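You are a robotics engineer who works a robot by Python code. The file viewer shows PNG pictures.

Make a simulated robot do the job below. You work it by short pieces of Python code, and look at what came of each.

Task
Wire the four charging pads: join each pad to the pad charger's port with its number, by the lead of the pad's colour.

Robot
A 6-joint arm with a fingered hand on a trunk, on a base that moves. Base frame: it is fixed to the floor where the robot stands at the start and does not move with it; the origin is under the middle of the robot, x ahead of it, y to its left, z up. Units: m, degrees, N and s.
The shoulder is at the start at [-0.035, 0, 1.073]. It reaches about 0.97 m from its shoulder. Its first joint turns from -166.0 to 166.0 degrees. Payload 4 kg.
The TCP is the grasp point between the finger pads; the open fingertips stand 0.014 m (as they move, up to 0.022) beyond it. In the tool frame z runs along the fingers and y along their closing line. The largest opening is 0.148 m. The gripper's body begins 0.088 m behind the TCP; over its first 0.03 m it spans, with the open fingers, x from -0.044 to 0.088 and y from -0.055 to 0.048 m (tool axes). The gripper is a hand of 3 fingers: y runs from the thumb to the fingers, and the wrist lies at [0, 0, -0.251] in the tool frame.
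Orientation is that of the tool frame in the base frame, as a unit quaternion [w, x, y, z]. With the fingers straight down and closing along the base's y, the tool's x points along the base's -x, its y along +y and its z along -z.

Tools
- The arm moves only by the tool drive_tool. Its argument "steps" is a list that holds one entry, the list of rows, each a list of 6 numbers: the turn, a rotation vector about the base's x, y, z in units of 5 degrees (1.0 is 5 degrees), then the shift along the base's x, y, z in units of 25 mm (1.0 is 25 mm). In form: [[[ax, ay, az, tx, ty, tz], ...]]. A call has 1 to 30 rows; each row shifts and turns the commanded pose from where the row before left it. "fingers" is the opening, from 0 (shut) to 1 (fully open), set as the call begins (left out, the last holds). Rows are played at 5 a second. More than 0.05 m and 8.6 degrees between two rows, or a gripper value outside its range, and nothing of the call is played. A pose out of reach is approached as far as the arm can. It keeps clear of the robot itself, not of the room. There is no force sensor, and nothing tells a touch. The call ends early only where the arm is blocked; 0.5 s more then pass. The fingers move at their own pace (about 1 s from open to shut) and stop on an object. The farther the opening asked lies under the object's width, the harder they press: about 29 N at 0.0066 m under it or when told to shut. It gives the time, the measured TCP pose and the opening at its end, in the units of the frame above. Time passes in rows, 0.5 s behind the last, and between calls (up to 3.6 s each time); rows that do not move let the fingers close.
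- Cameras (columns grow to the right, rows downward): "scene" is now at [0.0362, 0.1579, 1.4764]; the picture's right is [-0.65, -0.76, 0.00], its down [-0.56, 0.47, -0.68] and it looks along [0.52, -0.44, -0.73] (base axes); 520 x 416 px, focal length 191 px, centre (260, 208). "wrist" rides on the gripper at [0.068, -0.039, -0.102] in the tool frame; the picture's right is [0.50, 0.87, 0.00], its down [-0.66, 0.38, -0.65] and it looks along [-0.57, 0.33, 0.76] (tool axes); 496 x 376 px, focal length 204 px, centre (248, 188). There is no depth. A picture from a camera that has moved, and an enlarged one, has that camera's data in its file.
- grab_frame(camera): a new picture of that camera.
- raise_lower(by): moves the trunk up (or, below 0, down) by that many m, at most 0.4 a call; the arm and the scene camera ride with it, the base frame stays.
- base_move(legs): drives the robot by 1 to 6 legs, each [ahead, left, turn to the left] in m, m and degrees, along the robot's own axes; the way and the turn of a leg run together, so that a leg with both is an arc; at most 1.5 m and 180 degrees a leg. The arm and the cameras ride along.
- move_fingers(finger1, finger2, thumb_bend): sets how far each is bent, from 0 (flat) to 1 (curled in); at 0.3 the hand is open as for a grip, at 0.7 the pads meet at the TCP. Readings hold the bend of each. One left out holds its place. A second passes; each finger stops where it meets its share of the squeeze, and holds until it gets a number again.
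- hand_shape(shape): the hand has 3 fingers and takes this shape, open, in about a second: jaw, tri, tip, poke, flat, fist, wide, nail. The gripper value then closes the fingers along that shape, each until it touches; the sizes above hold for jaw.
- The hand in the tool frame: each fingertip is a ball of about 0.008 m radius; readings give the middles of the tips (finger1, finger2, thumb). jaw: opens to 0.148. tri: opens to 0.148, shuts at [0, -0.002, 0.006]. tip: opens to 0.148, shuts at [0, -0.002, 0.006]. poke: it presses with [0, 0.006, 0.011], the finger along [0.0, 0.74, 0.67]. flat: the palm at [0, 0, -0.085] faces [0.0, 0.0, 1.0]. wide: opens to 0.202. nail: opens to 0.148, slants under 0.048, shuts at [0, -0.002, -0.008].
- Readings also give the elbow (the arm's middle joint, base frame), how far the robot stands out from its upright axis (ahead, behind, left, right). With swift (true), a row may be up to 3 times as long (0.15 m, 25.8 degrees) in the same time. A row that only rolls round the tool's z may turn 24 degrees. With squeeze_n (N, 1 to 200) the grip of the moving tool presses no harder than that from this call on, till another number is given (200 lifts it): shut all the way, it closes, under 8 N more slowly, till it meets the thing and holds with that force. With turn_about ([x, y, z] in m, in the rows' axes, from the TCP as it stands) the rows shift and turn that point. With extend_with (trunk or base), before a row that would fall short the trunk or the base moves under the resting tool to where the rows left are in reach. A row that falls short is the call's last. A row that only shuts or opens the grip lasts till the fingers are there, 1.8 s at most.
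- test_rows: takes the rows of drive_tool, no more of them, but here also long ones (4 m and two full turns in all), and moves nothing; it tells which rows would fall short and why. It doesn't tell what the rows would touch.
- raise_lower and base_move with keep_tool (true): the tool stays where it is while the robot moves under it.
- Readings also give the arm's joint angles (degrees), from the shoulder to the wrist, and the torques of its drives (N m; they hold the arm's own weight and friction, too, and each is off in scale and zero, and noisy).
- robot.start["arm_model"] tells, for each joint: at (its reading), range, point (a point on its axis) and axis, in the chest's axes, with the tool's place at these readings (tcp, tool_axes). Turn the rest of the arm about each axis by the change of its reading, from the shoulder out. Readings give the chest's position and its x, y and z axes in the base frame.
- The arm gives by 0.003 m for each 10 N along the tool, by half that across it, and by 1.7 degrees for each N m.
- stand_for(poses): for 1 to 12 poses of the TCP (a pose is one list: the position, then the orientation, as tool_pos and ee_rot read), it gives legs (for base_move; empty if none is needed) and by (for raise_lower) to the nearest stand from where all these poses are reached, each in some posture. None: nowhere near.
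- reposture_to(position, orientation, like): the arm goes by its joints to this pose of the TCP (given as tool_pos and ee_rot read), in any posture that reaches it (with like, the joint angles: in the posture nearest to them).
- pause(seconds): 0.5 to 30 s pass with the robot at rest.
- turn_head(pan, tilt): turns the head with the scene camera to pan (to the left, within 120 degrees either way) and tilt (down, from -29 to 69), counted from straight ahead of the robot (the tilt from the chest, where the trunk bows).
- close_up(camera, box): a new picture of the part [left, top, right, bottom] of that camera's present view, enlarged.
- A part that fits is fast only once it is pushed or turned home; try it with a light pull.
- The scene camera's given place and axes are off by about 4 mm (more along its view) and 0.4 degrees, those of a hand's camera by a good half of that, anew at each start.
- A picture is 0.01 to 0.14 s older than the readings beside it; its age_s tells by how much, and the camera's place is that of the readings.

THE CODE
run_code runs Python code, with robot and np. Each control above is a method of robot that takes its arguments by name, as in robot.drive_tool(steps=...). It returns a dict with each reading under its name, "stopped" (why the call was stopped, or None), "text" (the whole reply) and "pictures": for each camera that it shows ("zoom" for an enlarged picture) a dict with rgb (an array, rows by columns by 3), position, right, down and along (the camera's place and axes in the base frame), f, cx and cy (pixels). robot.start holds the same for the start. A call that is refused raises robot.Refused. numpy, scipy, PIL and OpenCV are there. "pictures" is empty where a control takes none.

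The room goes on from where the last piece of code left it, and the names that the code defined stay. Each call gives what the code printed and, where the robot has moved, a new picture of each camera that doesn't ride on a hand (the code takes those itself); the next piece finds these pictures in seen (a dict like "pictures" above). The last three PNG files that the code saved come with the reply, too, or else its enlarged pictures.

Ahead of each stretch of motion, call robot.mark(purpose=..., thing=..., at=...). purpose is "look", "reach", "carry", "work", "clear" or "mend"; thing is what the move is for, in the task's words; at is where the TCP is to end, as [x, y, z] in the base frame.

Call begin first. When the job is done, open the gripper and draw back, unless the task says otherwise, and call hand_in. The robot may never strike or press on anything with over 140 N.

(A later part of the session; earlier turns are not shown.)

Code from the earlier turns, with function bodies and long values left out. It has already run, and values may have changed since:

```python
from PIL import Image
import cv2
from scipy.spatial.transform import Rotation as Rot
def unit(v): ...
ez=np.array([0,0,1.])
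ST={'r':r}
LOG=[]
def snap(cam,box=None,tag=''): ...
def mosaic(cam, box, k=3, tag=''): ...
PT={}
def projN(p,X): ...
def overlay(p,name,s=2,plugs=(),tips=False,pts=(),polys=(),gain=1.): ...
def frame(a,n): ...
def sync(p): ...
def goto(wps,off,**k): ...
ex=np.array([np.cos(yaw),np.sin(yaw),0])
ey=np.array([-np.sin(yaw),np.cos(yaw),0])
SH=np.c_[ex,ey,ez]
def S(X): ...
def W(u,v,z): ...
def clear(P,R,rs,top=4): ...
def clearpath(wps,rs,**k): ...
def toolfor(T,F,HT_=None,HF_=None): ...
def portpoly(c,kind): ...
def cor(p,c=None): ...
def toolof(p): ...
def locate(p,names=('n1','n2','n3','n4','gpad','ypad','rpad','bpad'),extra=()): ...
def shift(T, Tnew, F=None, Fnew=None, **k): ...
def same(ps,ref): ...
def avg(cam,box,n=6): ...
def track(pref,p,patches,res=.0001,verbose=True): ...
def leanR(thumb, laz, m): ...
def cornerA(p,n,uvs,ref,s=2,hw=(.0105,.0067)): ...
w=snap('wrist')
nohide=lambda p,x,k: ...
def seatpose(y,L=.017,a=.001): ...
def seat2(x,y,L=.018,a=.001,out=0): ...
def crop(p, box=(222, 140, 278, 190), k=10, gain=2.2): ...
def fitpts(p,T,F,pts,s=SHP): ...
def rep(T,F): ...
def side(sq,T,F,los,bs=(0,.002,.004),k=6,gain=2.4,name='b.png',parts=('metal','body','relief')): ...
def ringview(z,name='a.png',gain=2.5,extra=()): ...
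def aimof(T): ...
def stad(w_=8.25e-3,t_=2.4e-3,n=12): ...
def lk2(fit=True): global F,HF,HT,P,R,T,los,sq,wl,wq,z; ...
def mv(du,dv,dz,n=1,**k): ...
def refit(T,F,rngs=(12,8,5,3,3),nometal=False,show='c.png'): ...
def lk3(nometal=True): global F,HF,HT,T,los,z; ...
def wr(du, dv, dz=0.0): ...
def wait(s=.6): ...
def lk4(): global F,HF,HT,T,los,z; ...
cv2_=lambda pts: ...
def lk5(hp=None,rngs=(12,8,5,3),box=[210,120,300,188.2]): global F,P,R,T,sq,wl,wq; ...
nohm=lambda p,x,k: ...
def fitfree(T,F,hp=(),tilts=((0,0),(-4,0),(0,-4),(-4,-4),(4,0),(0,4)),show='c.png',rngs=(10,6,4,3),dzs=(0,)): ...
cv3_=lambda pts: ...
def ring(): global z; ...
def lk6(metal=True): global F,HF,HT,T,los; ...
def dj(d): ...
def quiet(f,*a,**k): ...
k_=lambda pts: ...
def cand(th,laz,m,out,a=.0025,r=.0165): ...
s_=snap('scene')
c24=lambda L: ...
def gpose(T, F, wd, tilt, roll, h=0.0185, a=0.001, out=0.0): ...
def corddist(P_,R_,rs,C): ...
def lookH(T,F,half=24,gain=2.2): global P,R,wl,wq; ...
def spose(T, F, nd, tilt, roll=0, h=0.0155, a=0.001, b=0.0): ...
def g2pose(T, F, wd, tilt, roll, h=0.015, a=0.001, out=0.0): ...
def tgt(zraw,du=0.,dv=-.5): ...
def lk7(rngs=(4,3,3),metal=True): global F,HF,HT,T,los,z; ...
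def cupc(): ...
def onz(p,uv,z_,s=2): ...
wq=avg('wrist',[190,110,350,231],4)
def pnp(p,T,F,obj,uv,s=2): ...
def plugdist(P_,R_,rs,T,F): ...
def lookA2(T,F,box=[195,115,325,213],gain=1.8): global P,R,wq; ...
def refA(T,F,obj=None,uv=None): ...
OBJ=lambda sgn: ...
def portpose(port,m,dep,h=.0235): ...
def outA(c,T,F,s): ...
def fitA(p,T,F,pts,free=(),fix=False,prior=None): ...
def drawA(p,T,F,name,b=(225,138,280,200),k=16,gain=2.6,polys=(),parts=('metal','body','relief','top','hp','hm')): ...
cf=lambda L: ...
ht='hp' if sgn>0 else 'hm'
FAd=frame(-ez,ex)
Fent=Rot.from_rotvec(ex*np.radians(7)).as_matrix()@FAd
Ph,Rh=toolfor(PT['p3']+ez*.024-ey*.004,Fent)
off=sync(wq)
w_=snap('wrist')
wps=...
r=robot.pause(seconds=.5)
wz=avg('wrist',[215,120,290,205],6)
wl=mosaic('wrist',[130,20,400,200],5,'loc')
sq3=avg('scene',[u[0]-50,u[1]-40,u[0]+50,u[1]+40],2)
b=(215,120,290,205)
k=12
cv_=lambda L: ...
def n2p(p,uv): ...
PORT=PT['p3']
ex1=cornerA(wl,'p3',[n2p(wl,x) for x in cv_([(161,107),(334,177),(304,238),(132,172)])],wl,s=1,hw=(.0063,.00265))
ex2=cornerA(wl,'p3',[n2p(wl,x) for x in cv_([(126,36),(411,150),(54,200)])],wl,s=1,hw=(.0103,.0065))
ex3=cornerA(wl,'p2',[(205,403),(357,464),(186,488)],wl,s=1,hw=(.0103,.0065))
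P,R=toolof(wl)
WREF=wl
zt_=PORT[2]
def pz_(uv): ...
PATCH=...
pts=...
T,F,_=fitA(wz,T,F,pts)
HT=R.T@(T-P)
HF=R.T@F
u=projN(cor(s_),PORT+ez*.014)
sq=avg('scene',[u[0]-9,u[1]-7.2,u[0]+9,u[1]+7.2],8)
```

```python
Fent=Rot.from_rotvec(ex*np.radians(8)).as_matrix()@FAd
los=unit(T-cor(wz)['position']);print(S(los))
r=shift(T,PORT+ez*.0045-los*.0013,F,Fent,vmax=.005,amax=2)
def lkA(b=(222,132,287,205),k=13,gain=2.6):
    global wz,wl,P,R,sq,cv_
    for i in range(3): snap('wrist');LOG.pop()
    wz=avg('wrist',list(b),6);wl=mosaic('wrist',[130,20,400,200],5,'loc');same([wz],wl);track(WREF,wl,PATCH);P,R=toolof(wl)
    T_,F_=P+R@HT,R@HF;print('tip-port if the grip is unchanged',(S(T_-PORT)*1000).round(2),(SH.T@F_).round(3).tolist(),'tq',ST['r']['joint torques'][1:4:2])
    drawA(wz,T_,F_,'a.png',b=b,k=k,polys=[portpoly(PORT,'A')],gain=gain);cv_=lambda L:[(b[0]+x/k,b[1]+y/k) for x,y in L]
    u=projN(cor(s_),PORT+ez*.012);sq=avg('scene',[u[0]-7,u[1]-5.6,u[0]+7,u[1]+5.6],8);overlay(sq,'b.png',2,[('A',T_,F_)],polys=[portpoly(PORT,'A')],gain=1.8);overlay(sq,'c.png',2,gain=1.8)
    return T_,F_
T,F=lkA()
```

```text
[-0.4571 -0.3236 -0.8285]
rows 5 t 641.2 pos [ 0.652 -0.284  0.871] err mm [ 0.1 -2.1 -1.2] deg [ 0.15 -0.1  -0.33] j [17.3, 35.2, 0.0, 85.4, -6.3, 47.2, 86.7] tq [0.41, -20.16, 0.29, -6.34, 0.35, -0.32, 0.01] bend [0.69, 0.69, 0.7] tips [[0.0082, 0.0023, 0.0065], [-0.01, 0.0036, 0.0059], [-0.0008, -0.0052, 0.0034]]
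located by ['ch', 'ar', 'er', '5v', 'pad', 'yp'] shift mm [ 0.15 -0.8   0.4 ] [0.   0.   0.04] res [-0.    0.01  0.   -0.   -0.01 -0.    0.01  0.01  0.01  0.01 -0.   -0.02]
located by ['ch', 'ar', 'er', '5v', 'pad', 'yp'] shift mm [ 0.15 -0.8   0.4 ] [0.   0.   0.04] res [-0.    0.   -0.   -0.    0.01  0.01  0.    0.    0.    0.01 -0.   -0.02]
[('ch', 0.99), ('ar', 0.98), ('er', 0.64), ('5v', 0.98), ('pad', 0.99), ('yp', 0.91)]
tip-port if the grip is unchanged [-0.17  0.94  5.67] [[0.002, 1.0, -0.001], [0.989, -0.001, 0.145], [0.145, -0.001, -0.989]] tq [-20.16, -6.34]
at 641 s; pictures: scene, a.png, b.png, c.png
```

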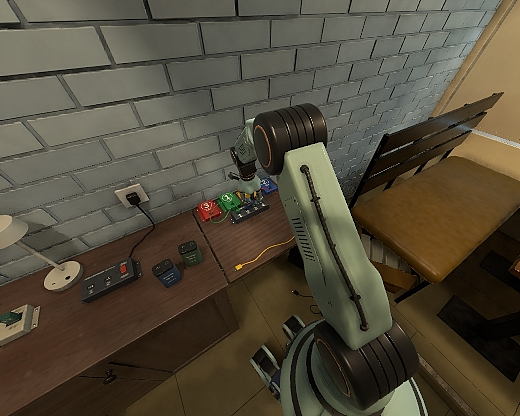

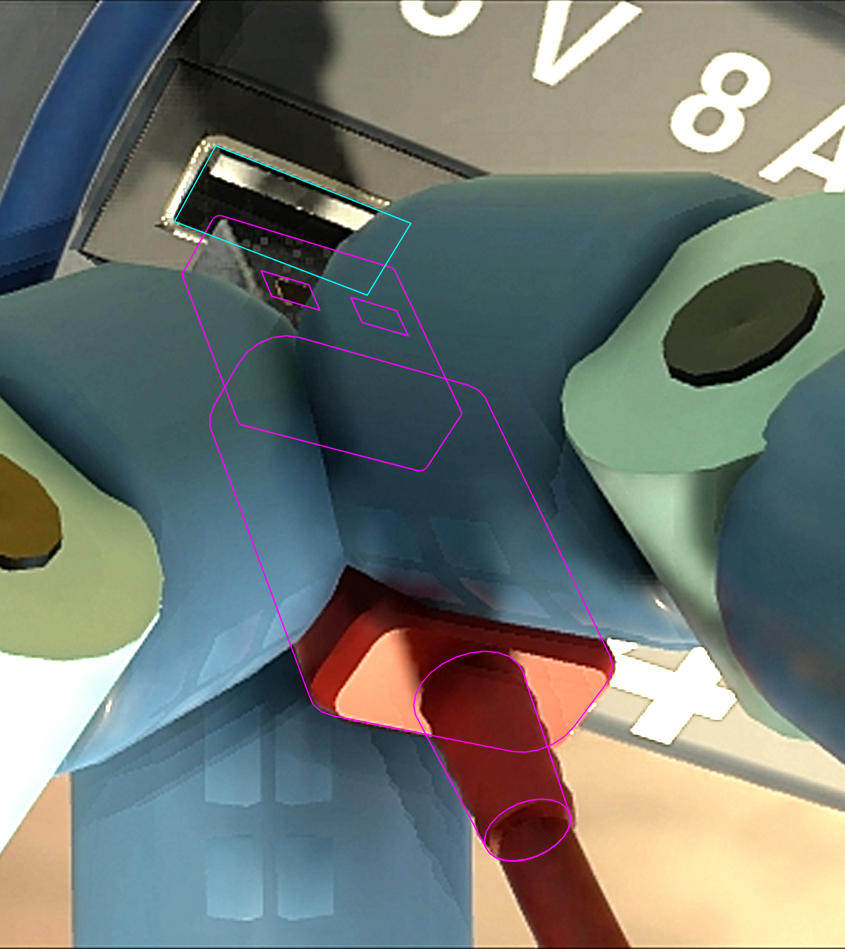

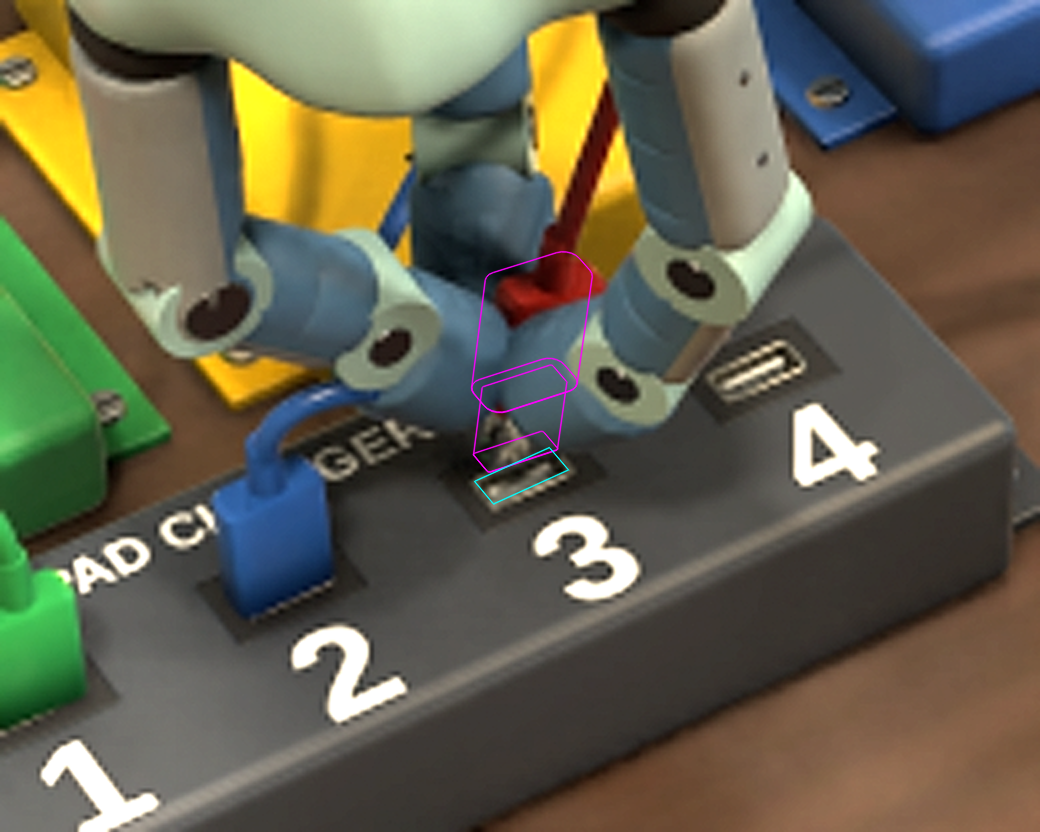

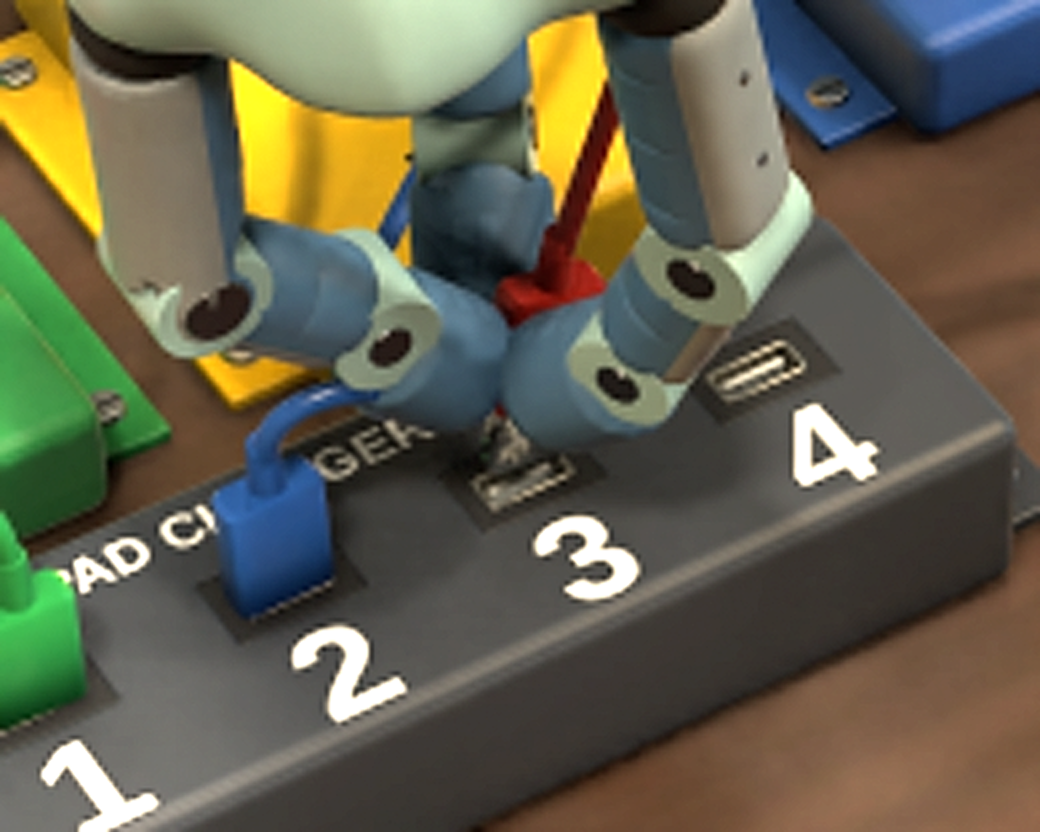

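```python
pts={'metal':cv_([(223,221),(255,229),(300,242),(330,251),(208,245),(193,270)]),'body':cv_([(298,650),(310,690),(335,713),(400,728),(610,648),(615,672),(595,705),(570,735)]),
     'relief':cv_([(419,690),(428,665),(455,652),(495,650),(522,668),(545,725),(568,785),(437,740),(462,790),(488,835)]),'top':cv_([(497,825),(520,808),(550,802)]),ht:cv_([(277,279),(292,282),(307,287),(283,300),(308,307)])}
T,F,_=fitA(wz,T,F,pts);T,F,_=fitA(wz,T,F,pts)
HT=R.T@(T-P);HF=R.T@F;los=unit(T-cor(wz)['position'])
print('raw',S(T-PORT)*1000,'true',S(T+los*.0012-PORT)*1000,(SH.T@F).round(3).tolist())
d=S(PORT+ez*.002-(T+los*.0012))*1000;print(d)
robot.mark(purpose='work',thing='red lead USB-A plug into charger port 3',at=(P-ez*.017).tolist())
r=mv(*d,3)
T,F=lkA()
```

```text
rms 1.08
rms 1.08
raw [-0.3106  0.5491  5.673 ] true [-0.8322  0.1337  4.6753] [[-0.001, 1.0, -0.01], [0.99, 0.003, 0.138], [0.138, -0.01, -0.99]]
[ 0.8322 -0.1337 -2.6753]
None t 642.2 [0.6522, -0.2855, 0.8688] tq [0.8, -20.27, 0.29, -6.38, 0.12, -0.25, 0.07] tips [[0.0082, 0.0023, 0.0065], [-0.01, 0.0036, 0.0059], [-0.0008, -0.0052, 0.0034]]
located by ['ch', 'ar', 'er', '5v', 'pad', 'yp'] shift mm [-1.25 -0.58 -0.14] [-0.01  0.01 -0.  ] res [-0.    0.    0.   -0.   -0.01 -0.01  0.01  0.01  0.01  0.   -0.   -0.  ]
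located by ['ch', 'ar', 'er', '5v', 'pad', 'yp'] shift mm [-1.25 -0.58 -0.14] [-0.01  0.01 -0.  ] res [-0.    0.   -0.   -0.01 -0.01 -0.    0.    0.01  0.01  0.   -0.   -0.  ]
[('ch', 0.99), ('ar', 0.98), ('er', 0.63), ('5v', 0.98), ('pad', 0.99), ('yp', 0.92)]
tip-port if the grip is unchanged [0.76 0.18 3.86] [[-0.001, 1.0, -0.01], [0.99, 0.002, 0.138], [0.138, -0.009, -0.99]] tq [-20.27, -6.38]
at 643 s; pictures: scene, a.png, b.png, c.png
```

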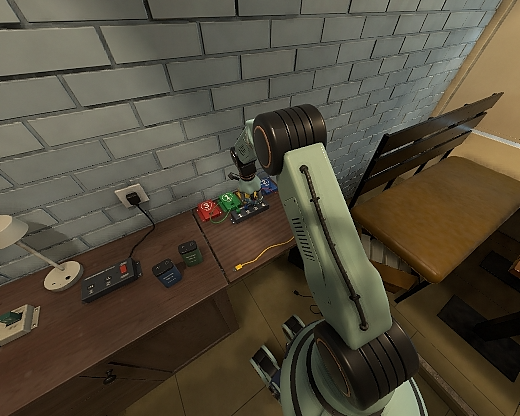

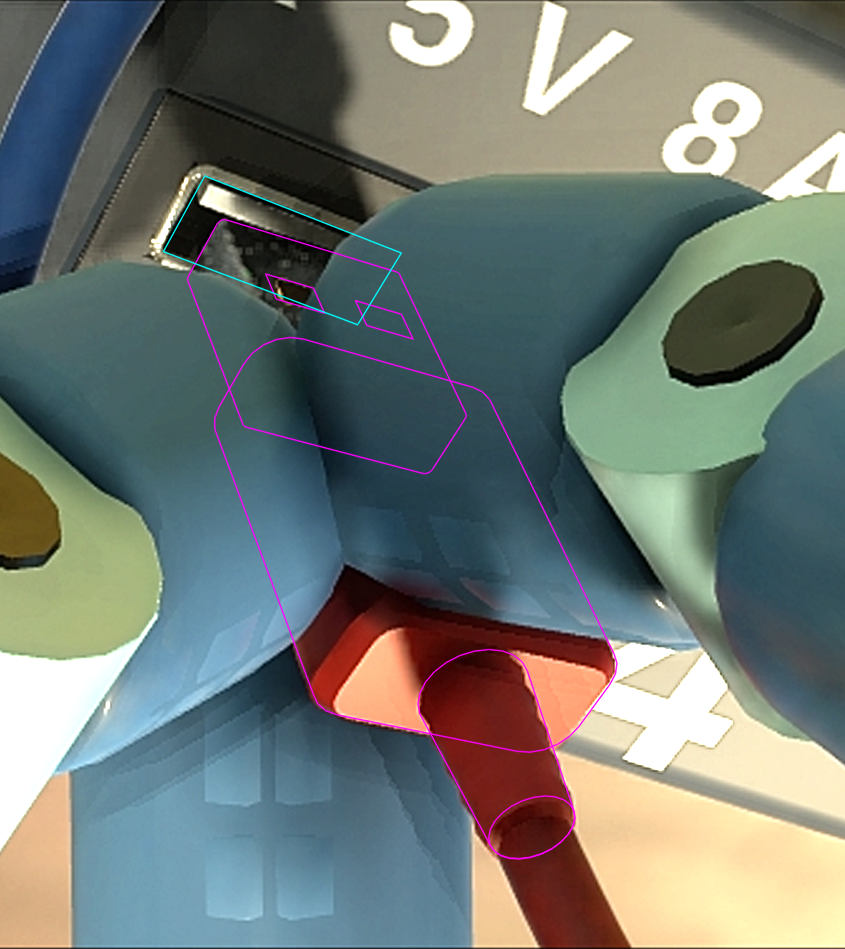

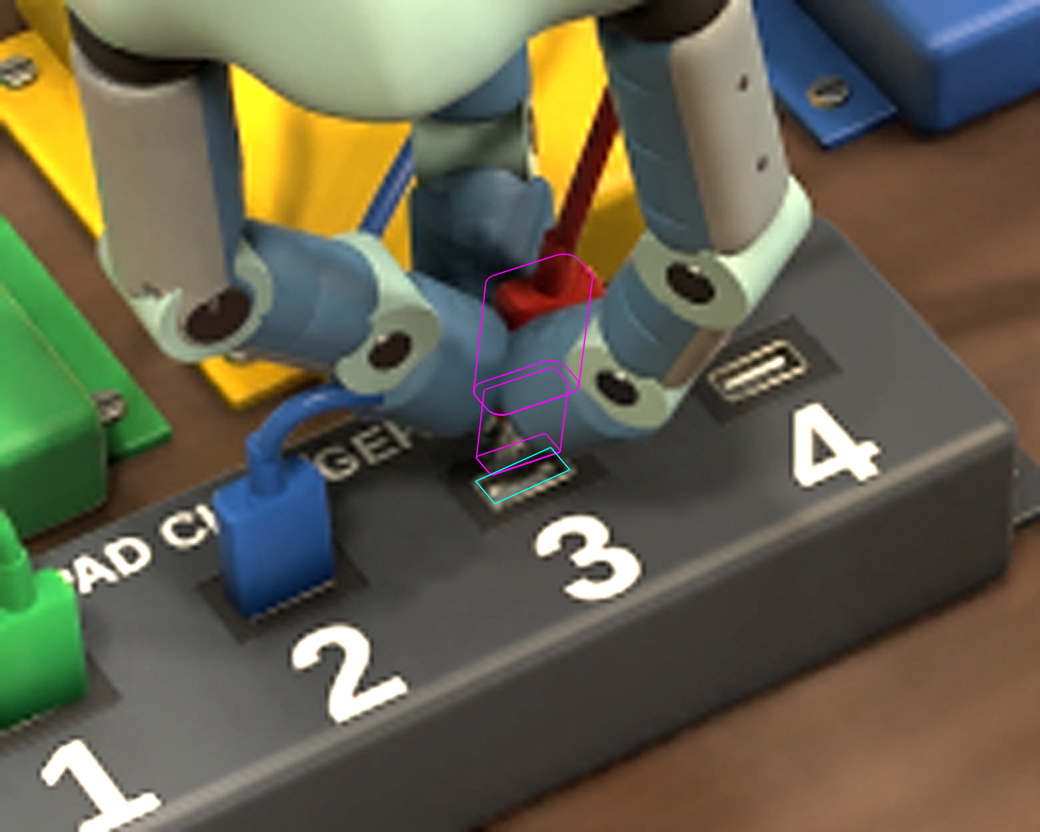

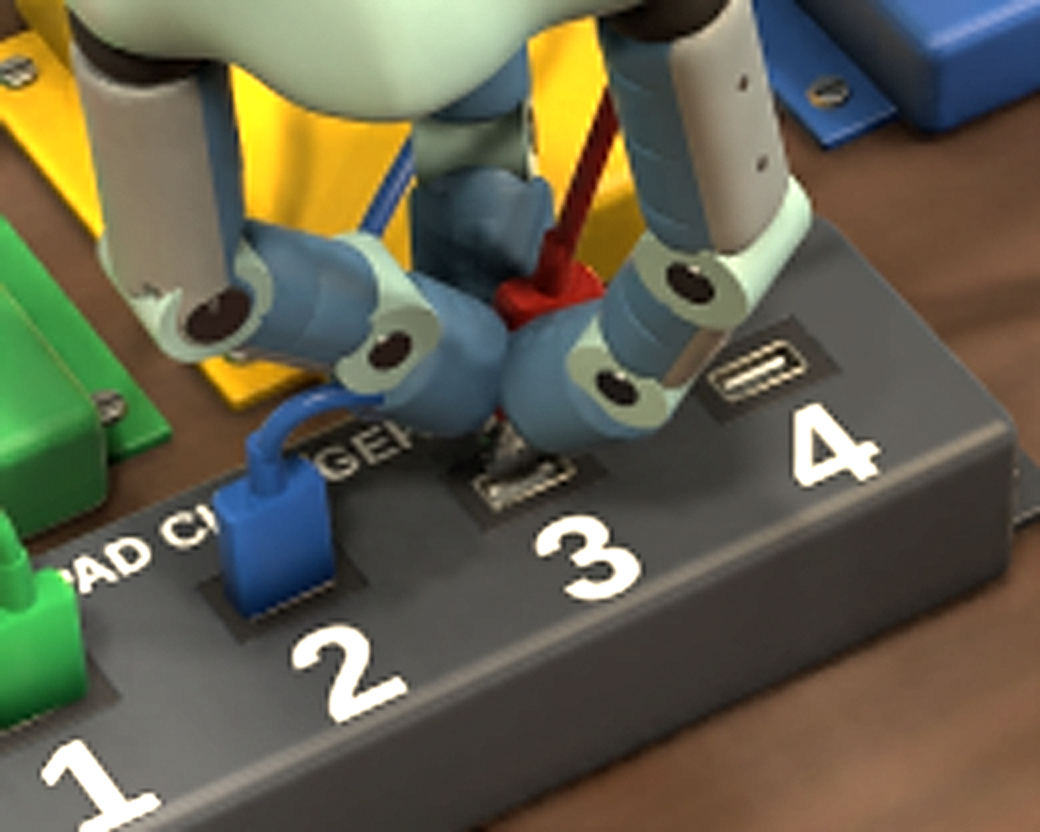

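```python
r=mv(-.2,.4,-3.6,4)
T,F=lkA()
```

```text
None t 643.7 [0.6527, -0.2835, 0.8656] tq [0.73, -17.58, 0.4, -5.5, 0.07, -0.41, 0.04] tips [[0.0082, 0.0023, 0.0065], [-0.01, 0.0036, 0.0059], [-0.0008, -0.0052, 0.0034]]
located by ['ch', 'ar', 'er', '5v', 'pad', 'yp'] shift mm [-0.42 -0.44  1.13] [-0.    0.01  0.02] res [-0.01  0.   -0.   -0.    0.   -0.01  0.    0.01  0.01  0.01  0.   -0.01]
located by ['ch', 'ar', 'er', '5v', 'pad', 'yp'] shift mm [-0.43 -0.44  1.14] [-0.01  0.01  0.02] res [-0.    0.    0.01  0.   -0.01 -0.01  0.    0.01  0.    0.01  0.01 -0.01]
[('ch', 0.99), ('ar', 0.97), ('er', 0.65), ('5v', 0.98), ('pad', 0.99), ('yp', 0.92)]
tip-port if the grip is unchanged [0.95 0.63 0.71] [[-0.001, 1.0, -0.009], [0.99, 0.003, 0.138], [0.138, -0.009, -0.99]] tq [-17.58, -5.5]
at 644 s; pictures: scene, a.png, b.png, c.png
```

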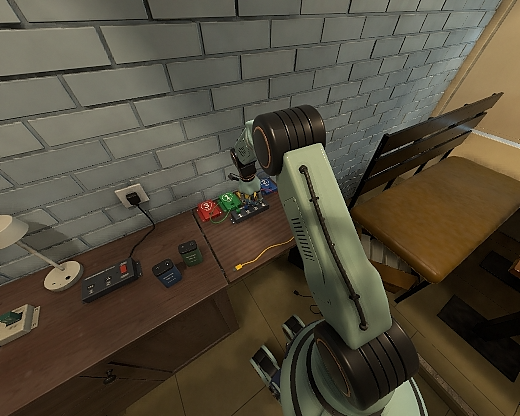

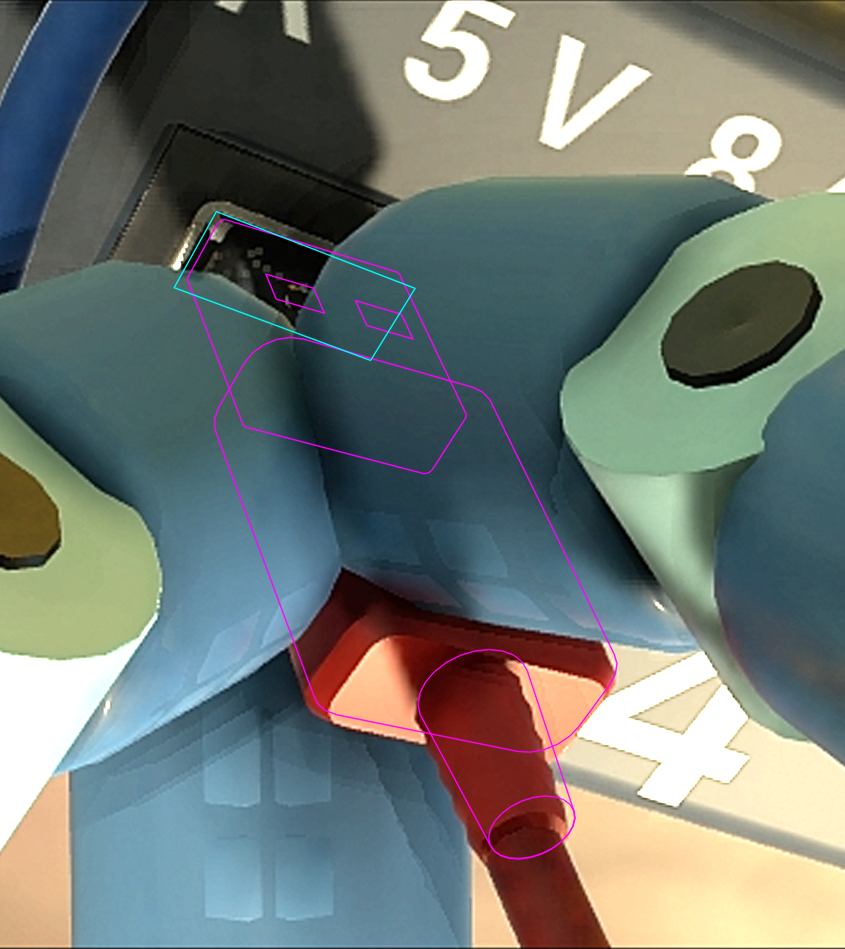

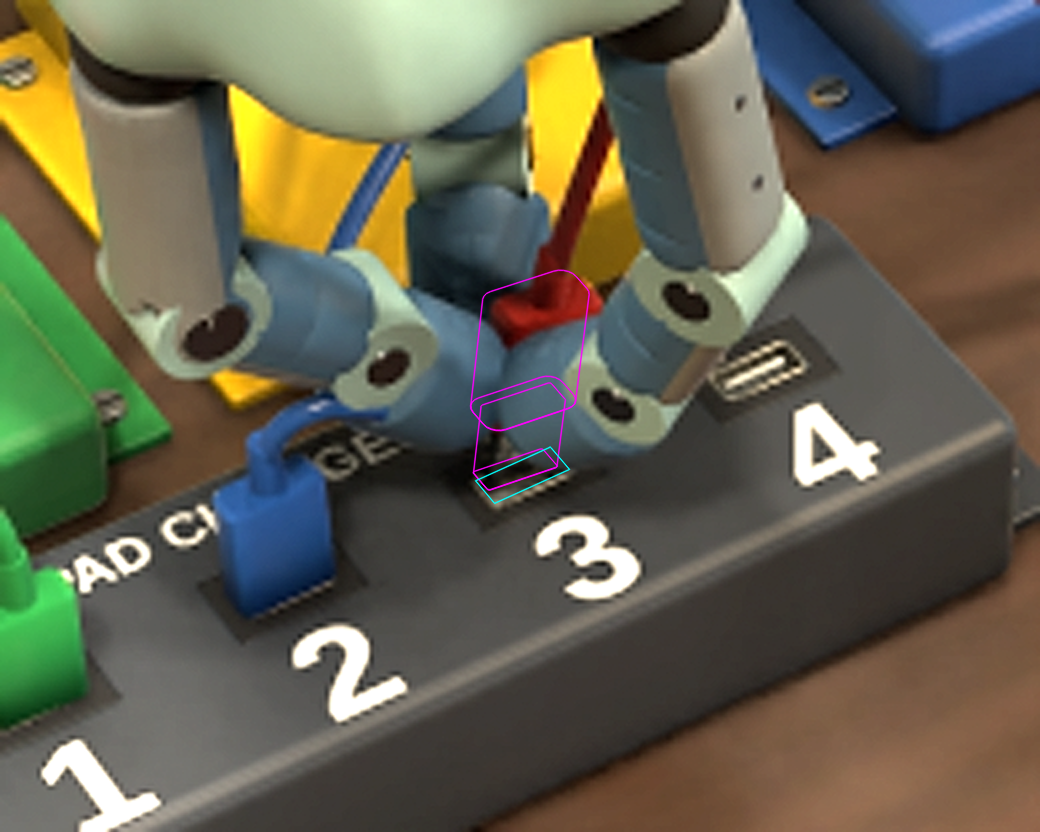

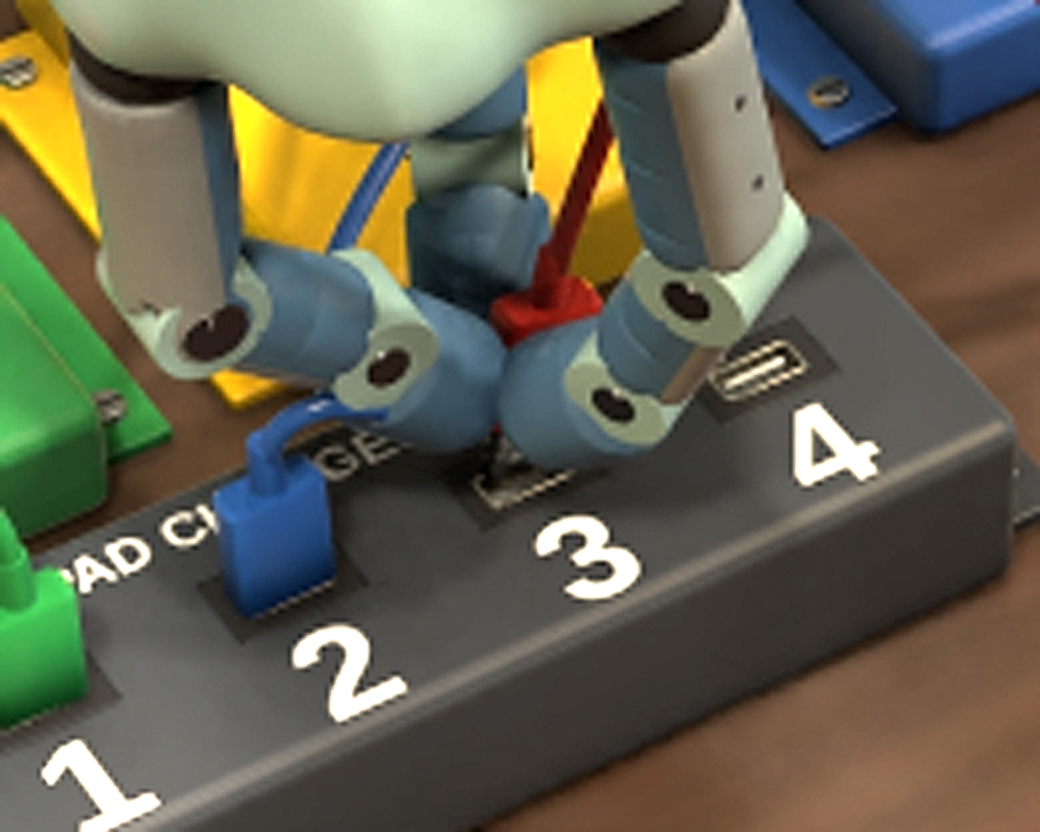

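```python
zz=avg('wrist',[228,141,256,162.2],10);same([zz],wl)
Image.fromarray(crop(zz,(228,141,256,162),34,3.5)).save('b.png')
pts={'body':cv_([(292,652),(305,695),(330,722),(400,738),(608,650),(615,678),(595,712),(567,748)]),
     'relief':cv_([(412,697),(420,672),(447,657),(487,655),(514,673),(537,735),(558,795),(428,748),(452,798),(475,845)]),'top':cv_([(487,835),(508,818),(540,811)])}
T,F,_=fitA(wz,T,F,pts);T,F,_=fitA(wz,T,F,pts);drawA(wz,T,F,'a.png',b=(222,132,287,205),k=13,polys=[portpoly(PORT,'A')])
print('raw',S(T-PORT)*1000,'true',S(T+los*.0012-PORT)*1000,(SH.T@F).round(3).tolist())
```

```text
rms 1.33
rms 1.33
raw [3.1956 2.2043 3.8352] true [2.674  1.7889 2.8375] [[0.029, 1.0, 0.005], [0.992, -0.029, 0.124], [0.124, 0.001, -0.992]]
at 644 s; pictures: b.png, a.png
```

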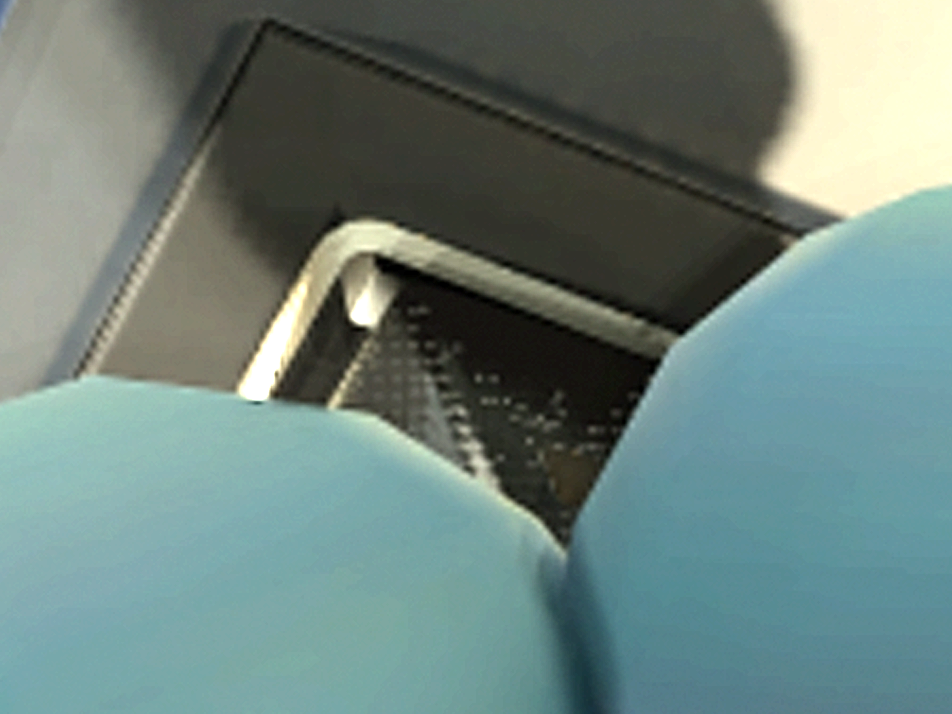

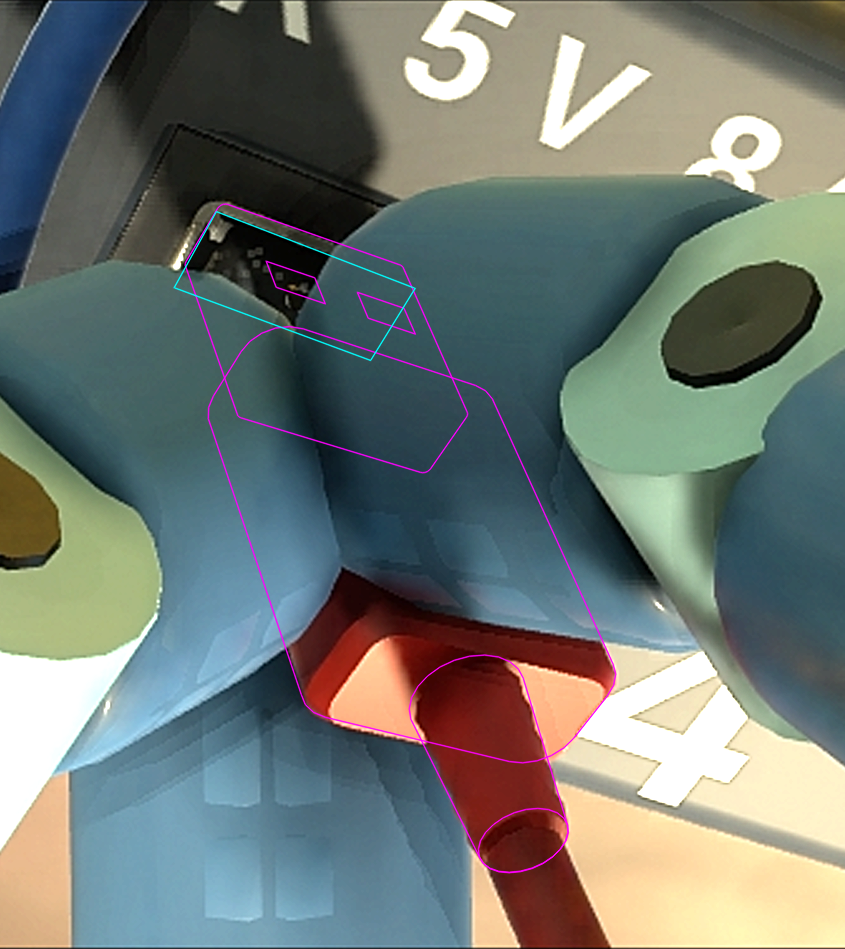

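```python
r=mv(-.7,0,2.4,3)
T,F=lkA()
zz=avg('wrist',[228,141,256,162.2],10);same([zz],wl)
Image.fromarray(crop(zz,(228,141,256,162),34,3.5)).save('b.png')
```

```text
None t 644.6 [0.6525, -0.2835, 0.8661] tq [1.33, -20.82, 0.4, -6.03, 0.12, -0.15, -0.01] tips [[0.0082, 0.0023, 0.0065], [-0.01, 0.0036, 0.0059], [0.0002, -0.0058, 0.0056]]
located by ['ch', 'ar', '5v', 'pad', 'yp'] shift mm [-1.21 -0.24  0.63] [0.01 0.02 0.03] res [-0.    0.    0.   -0.    0.01  0.02  0.    0.   -0.01 -0.02]
located by ['ch', 'ar', '5v', 'pad', 'yp'] shift mm [-1.21 -0.24  0.64] [0.01 0.02 0.02] res [-0.    0.   -0.   -0.    0.01  0.01  0.    0.01 -0.01 -0.01]
[('ch', 0.99), ('ar', 0.98), ('er', 0.58, 'no'), ('5v', 0.98), ('pad', 0.99), ('yp', 0.92)]
tip-port if the grip is unchanged [0.77 0.56 1.22] [[-0.001, 1.0, -0.009], [0.99, 0.002, 0.138], [0.138, -0.009, -0.99]] tq [-20.82, -6.03]
at 645 s; pictures: scene, a.png, c.png, b.png
```

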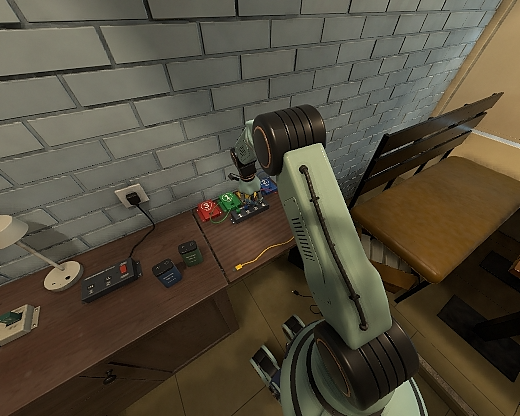

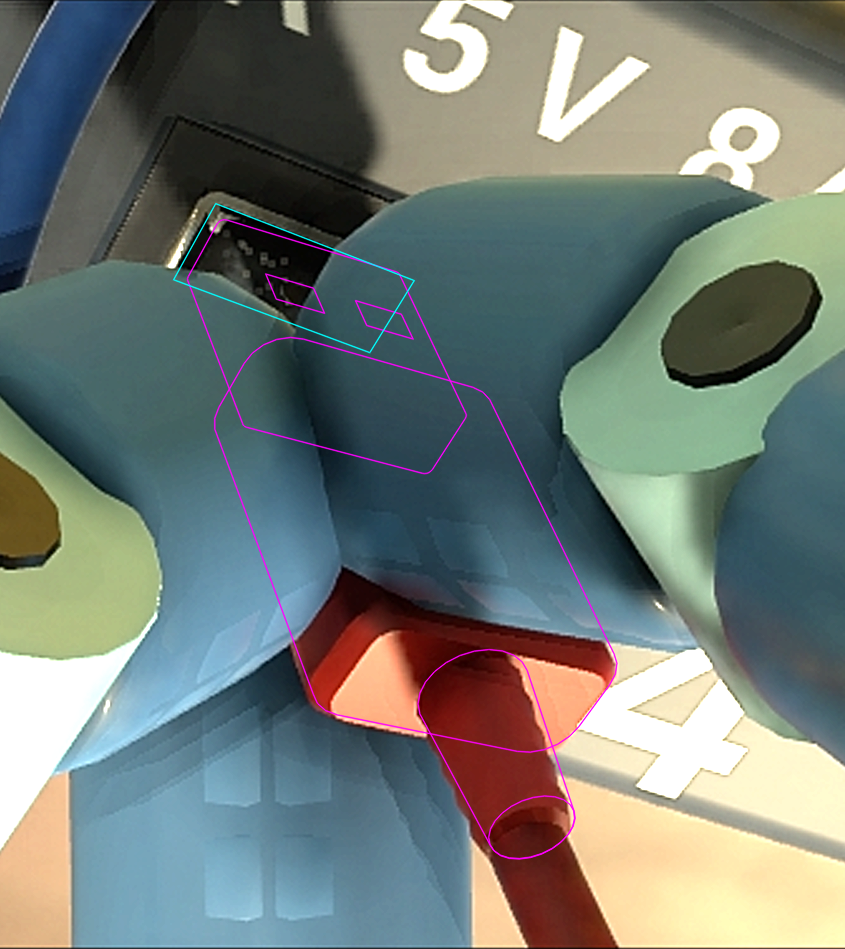

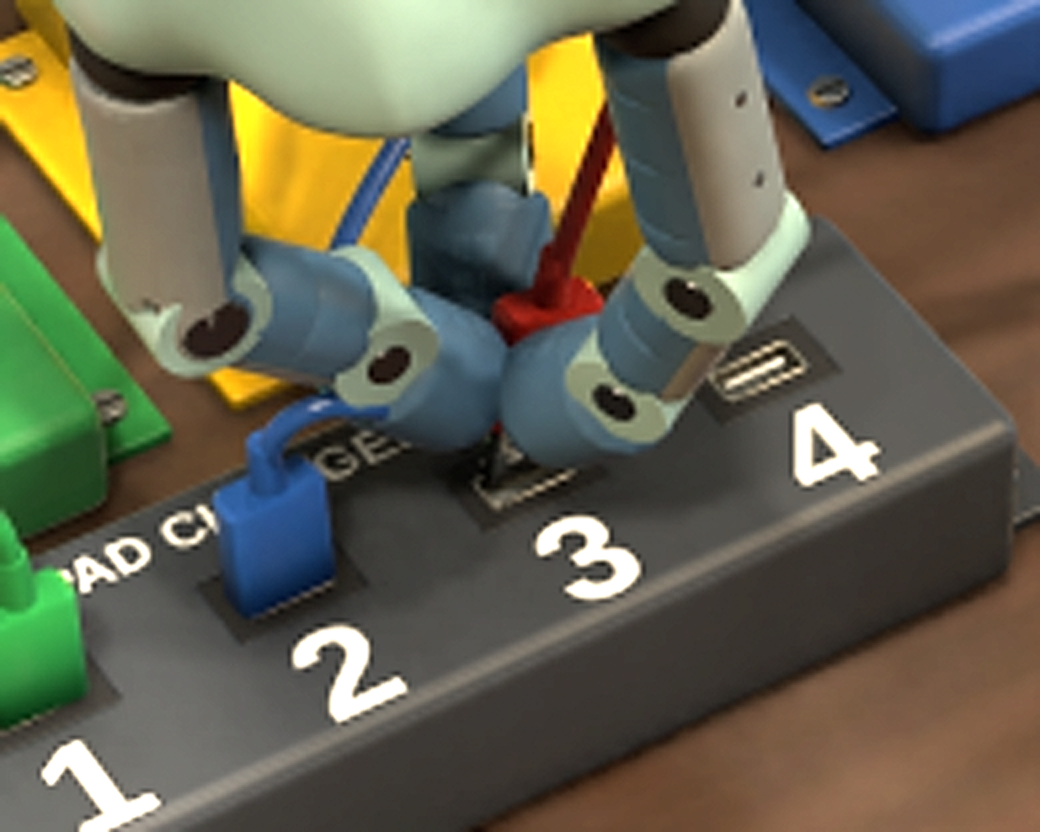

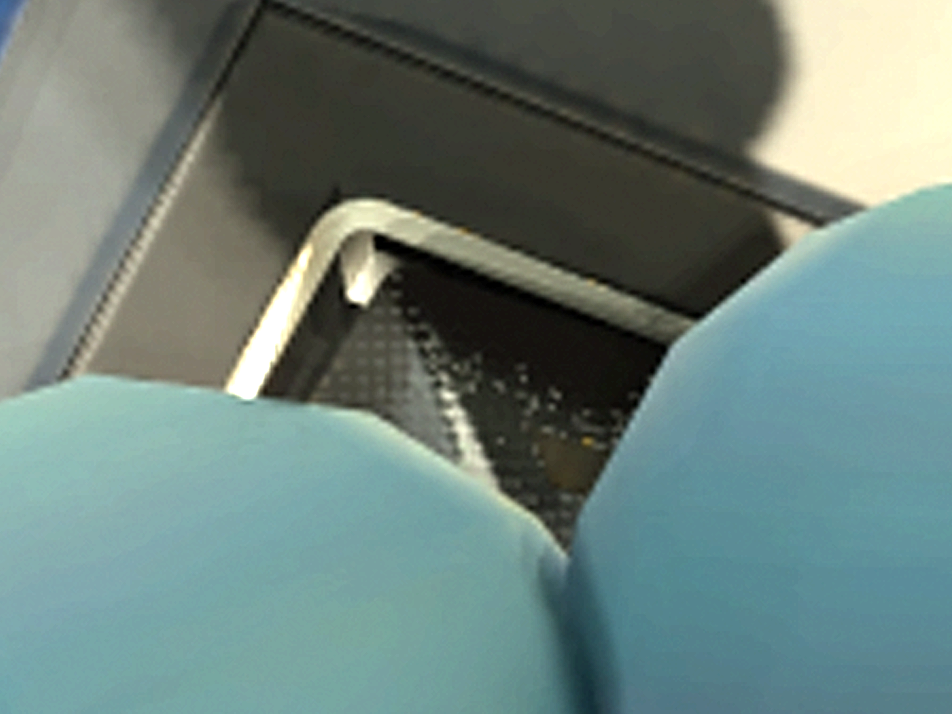

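```python
r=mv(-.7,.5,-.3,2)
r=mv(0,0,-2.2,3)
T,F=lkA()
zz=avg('wrist',[228,141,256,162.2],10);same([zz],wl)
Image.fromarray(crop(zz,(228,141,256,162),34,3.5)).save('b.png')
```

```text
None t 645.2 [0.6519, -0.2837, 0.8667] tq [1.08, -20.63, 0.17, -6.11, 0.0, -0.24, 0.07] tips [[0.0082, 0.0023, 0.0065], [-0.01, 0.0036, 0.0059], [0.0002, -0.0058, 0.0056]]
None t 646.3 [0.6514, -0.2829, 0.8649] tq [1.37, -20.57, 0.46, -6.05, 0.26, -0.08, -0.03] tips [[0.0082, 0.0023, 0.0065], [-0.0097, 0.0037, 0.0057], [0.0, -0.0052, 0.0035]]
located by ['ch', 'ar', 'er', '5v', 'pad', 'yp'] shift mm [-0.48 -1.2  -0.82] [0.02 0.01 0.07] res [-0.    0.    0.01  0.01  0.02  0.01 -0.01  0.    0.    0.02 -0.02 -0.03]
located by ['ch', 'ar', 'er', '5v', 'pad', 'yp'] shift mm [-0.48 -1.2  -0.83] [0.02 0.01 0.08] res [-0.    0.01  0.   -0.    0.02  0.01  0.    0.    0.    0.02 -0.02 -0.03]
[('ch', 0.99), ('ar', 0.98), ('er', 0.63), ('5v', 0.98), ('pad', 0.99), ('yp', 0.89)]
tip-port if the grip is unchanged [-0.69  1.87 -0.09] [[-0.001, 1.0, -0.01], [0.99, 0.003, 0.138], [0.138, -0.009, -0.99]] tq [-20.57, -6.05]
at 646 s; pictures: scene, a.png, c.png, b.png
```

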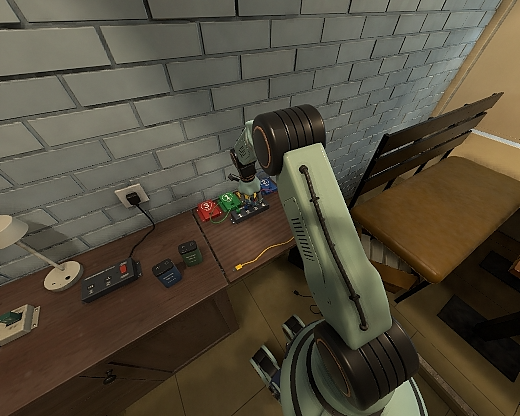

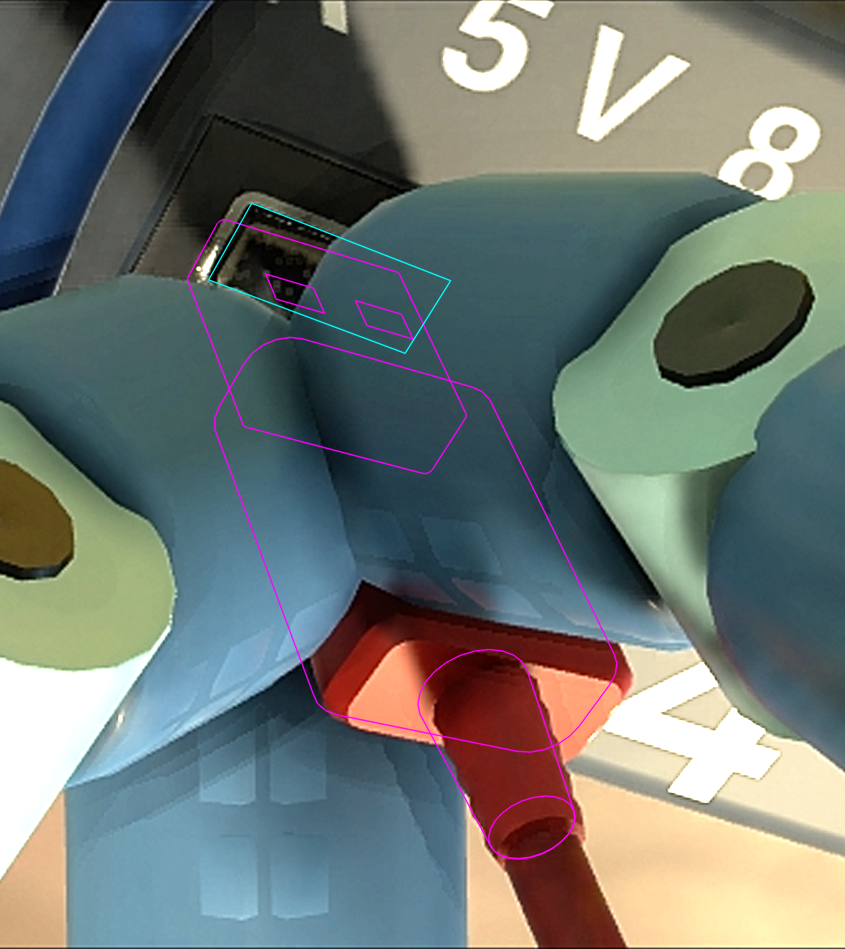

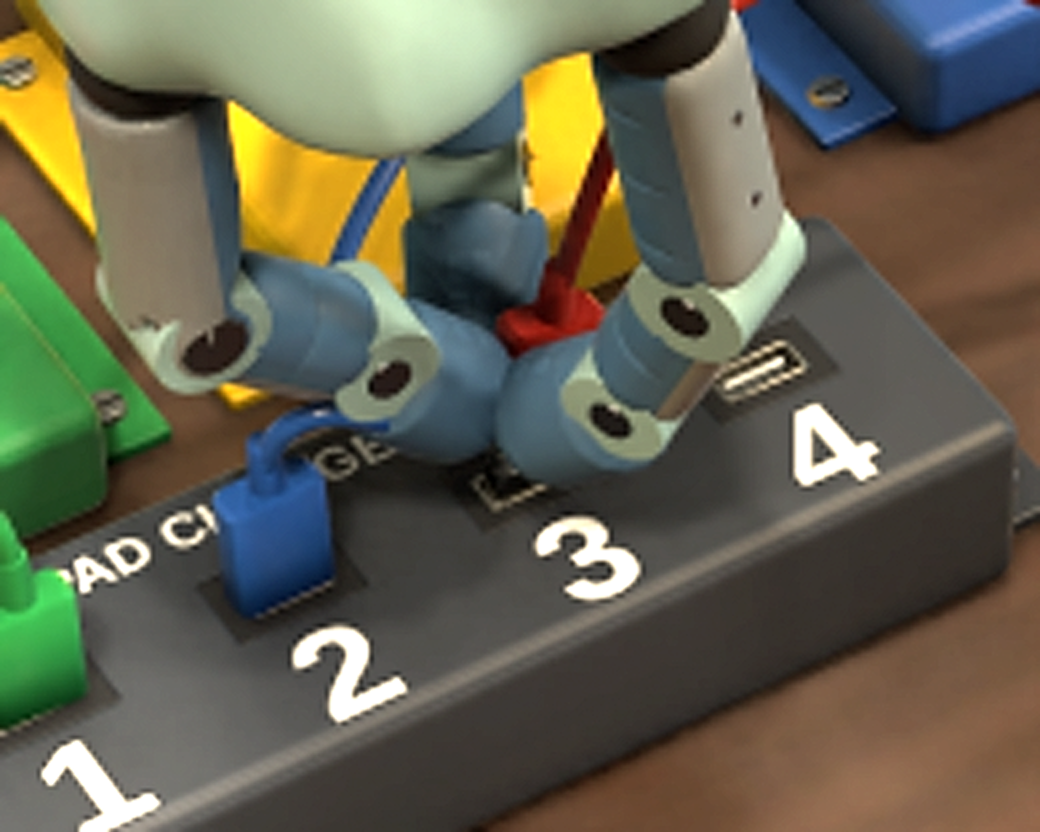

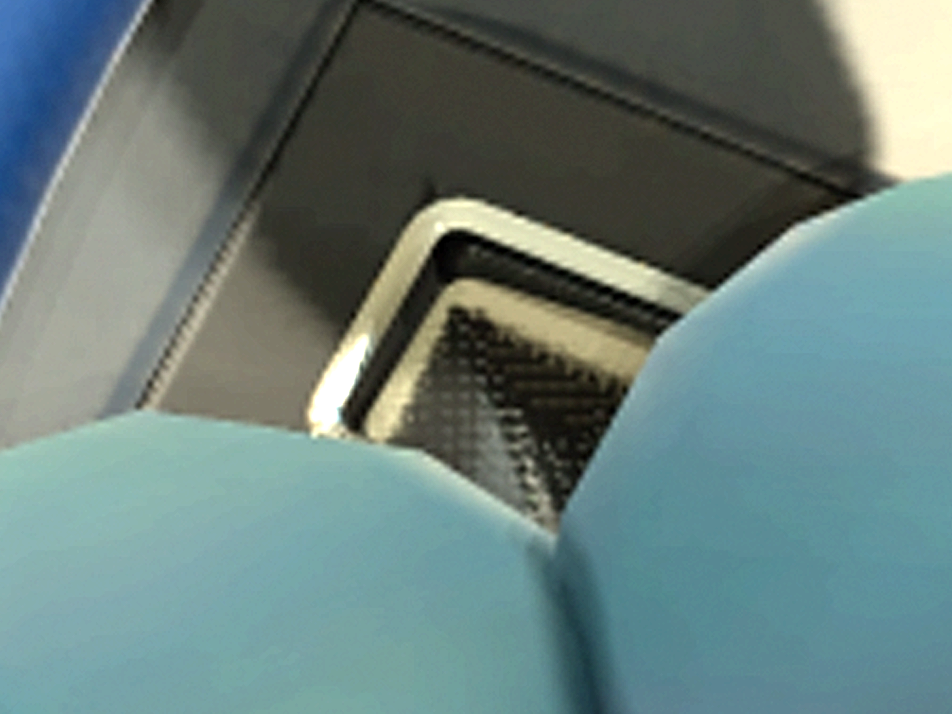

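```python
r=mv(.8,0,-4.5,5)
T,F=lkA()
zz=avg('wrist',[228,141,256,162.2],10);same([zz],wl)
Image.fromarray(crop(zz,(228,141,256,162),34,3.5)).save('b.png')
```

```text
None t 647.5 [0.6521, -0.2839, 0.8629] tq [1.19, -17.58, 0.26, -4.67, 0.13, -0.21, 0.0] tips [[0.0082, 0.0023, 0.0065], [-0.0097, 0.0037, 0.0057], [0.0, -0.0052, 0.0035]]
located by ['ch', 'ar', 'er', '5v', 'pad', 'yp'] shift mm [-0.93 -1.28  0.64] [0.02 0.01 0.11] res [-0.01  0.02  0.01 -0.    0.01 -0.01 -0.    0.01  0.01  0.03 -0.01 -0.04]
located by ['ch', 'ar', 'er', '5v', 'pad', 'yp'] shift mm [-0.93 -1.28  0.65] [0.02 0.01 0.1 ] res [-0.    0.01  0.01  0.01  0.    0.   -0.   -0.    0.01  0.03 -0.   -0.04]
[('ch', 0.99), ('ar', 0.98), ('er', 0.64), ('5v', 0.97), ('pad', 0.99), ('yp', 0.89)]
tip-port if the grip is unchanged [-0.27  1.23 -2.2 ] [[-0.001, 1.0, -0.009], [0.99, 0.003, 0.139], [0.139, -0.009, -0.99]] tq [-17.58, -4.67]
at 648 s; pictures: scene, a.png, c.png, b.png
```

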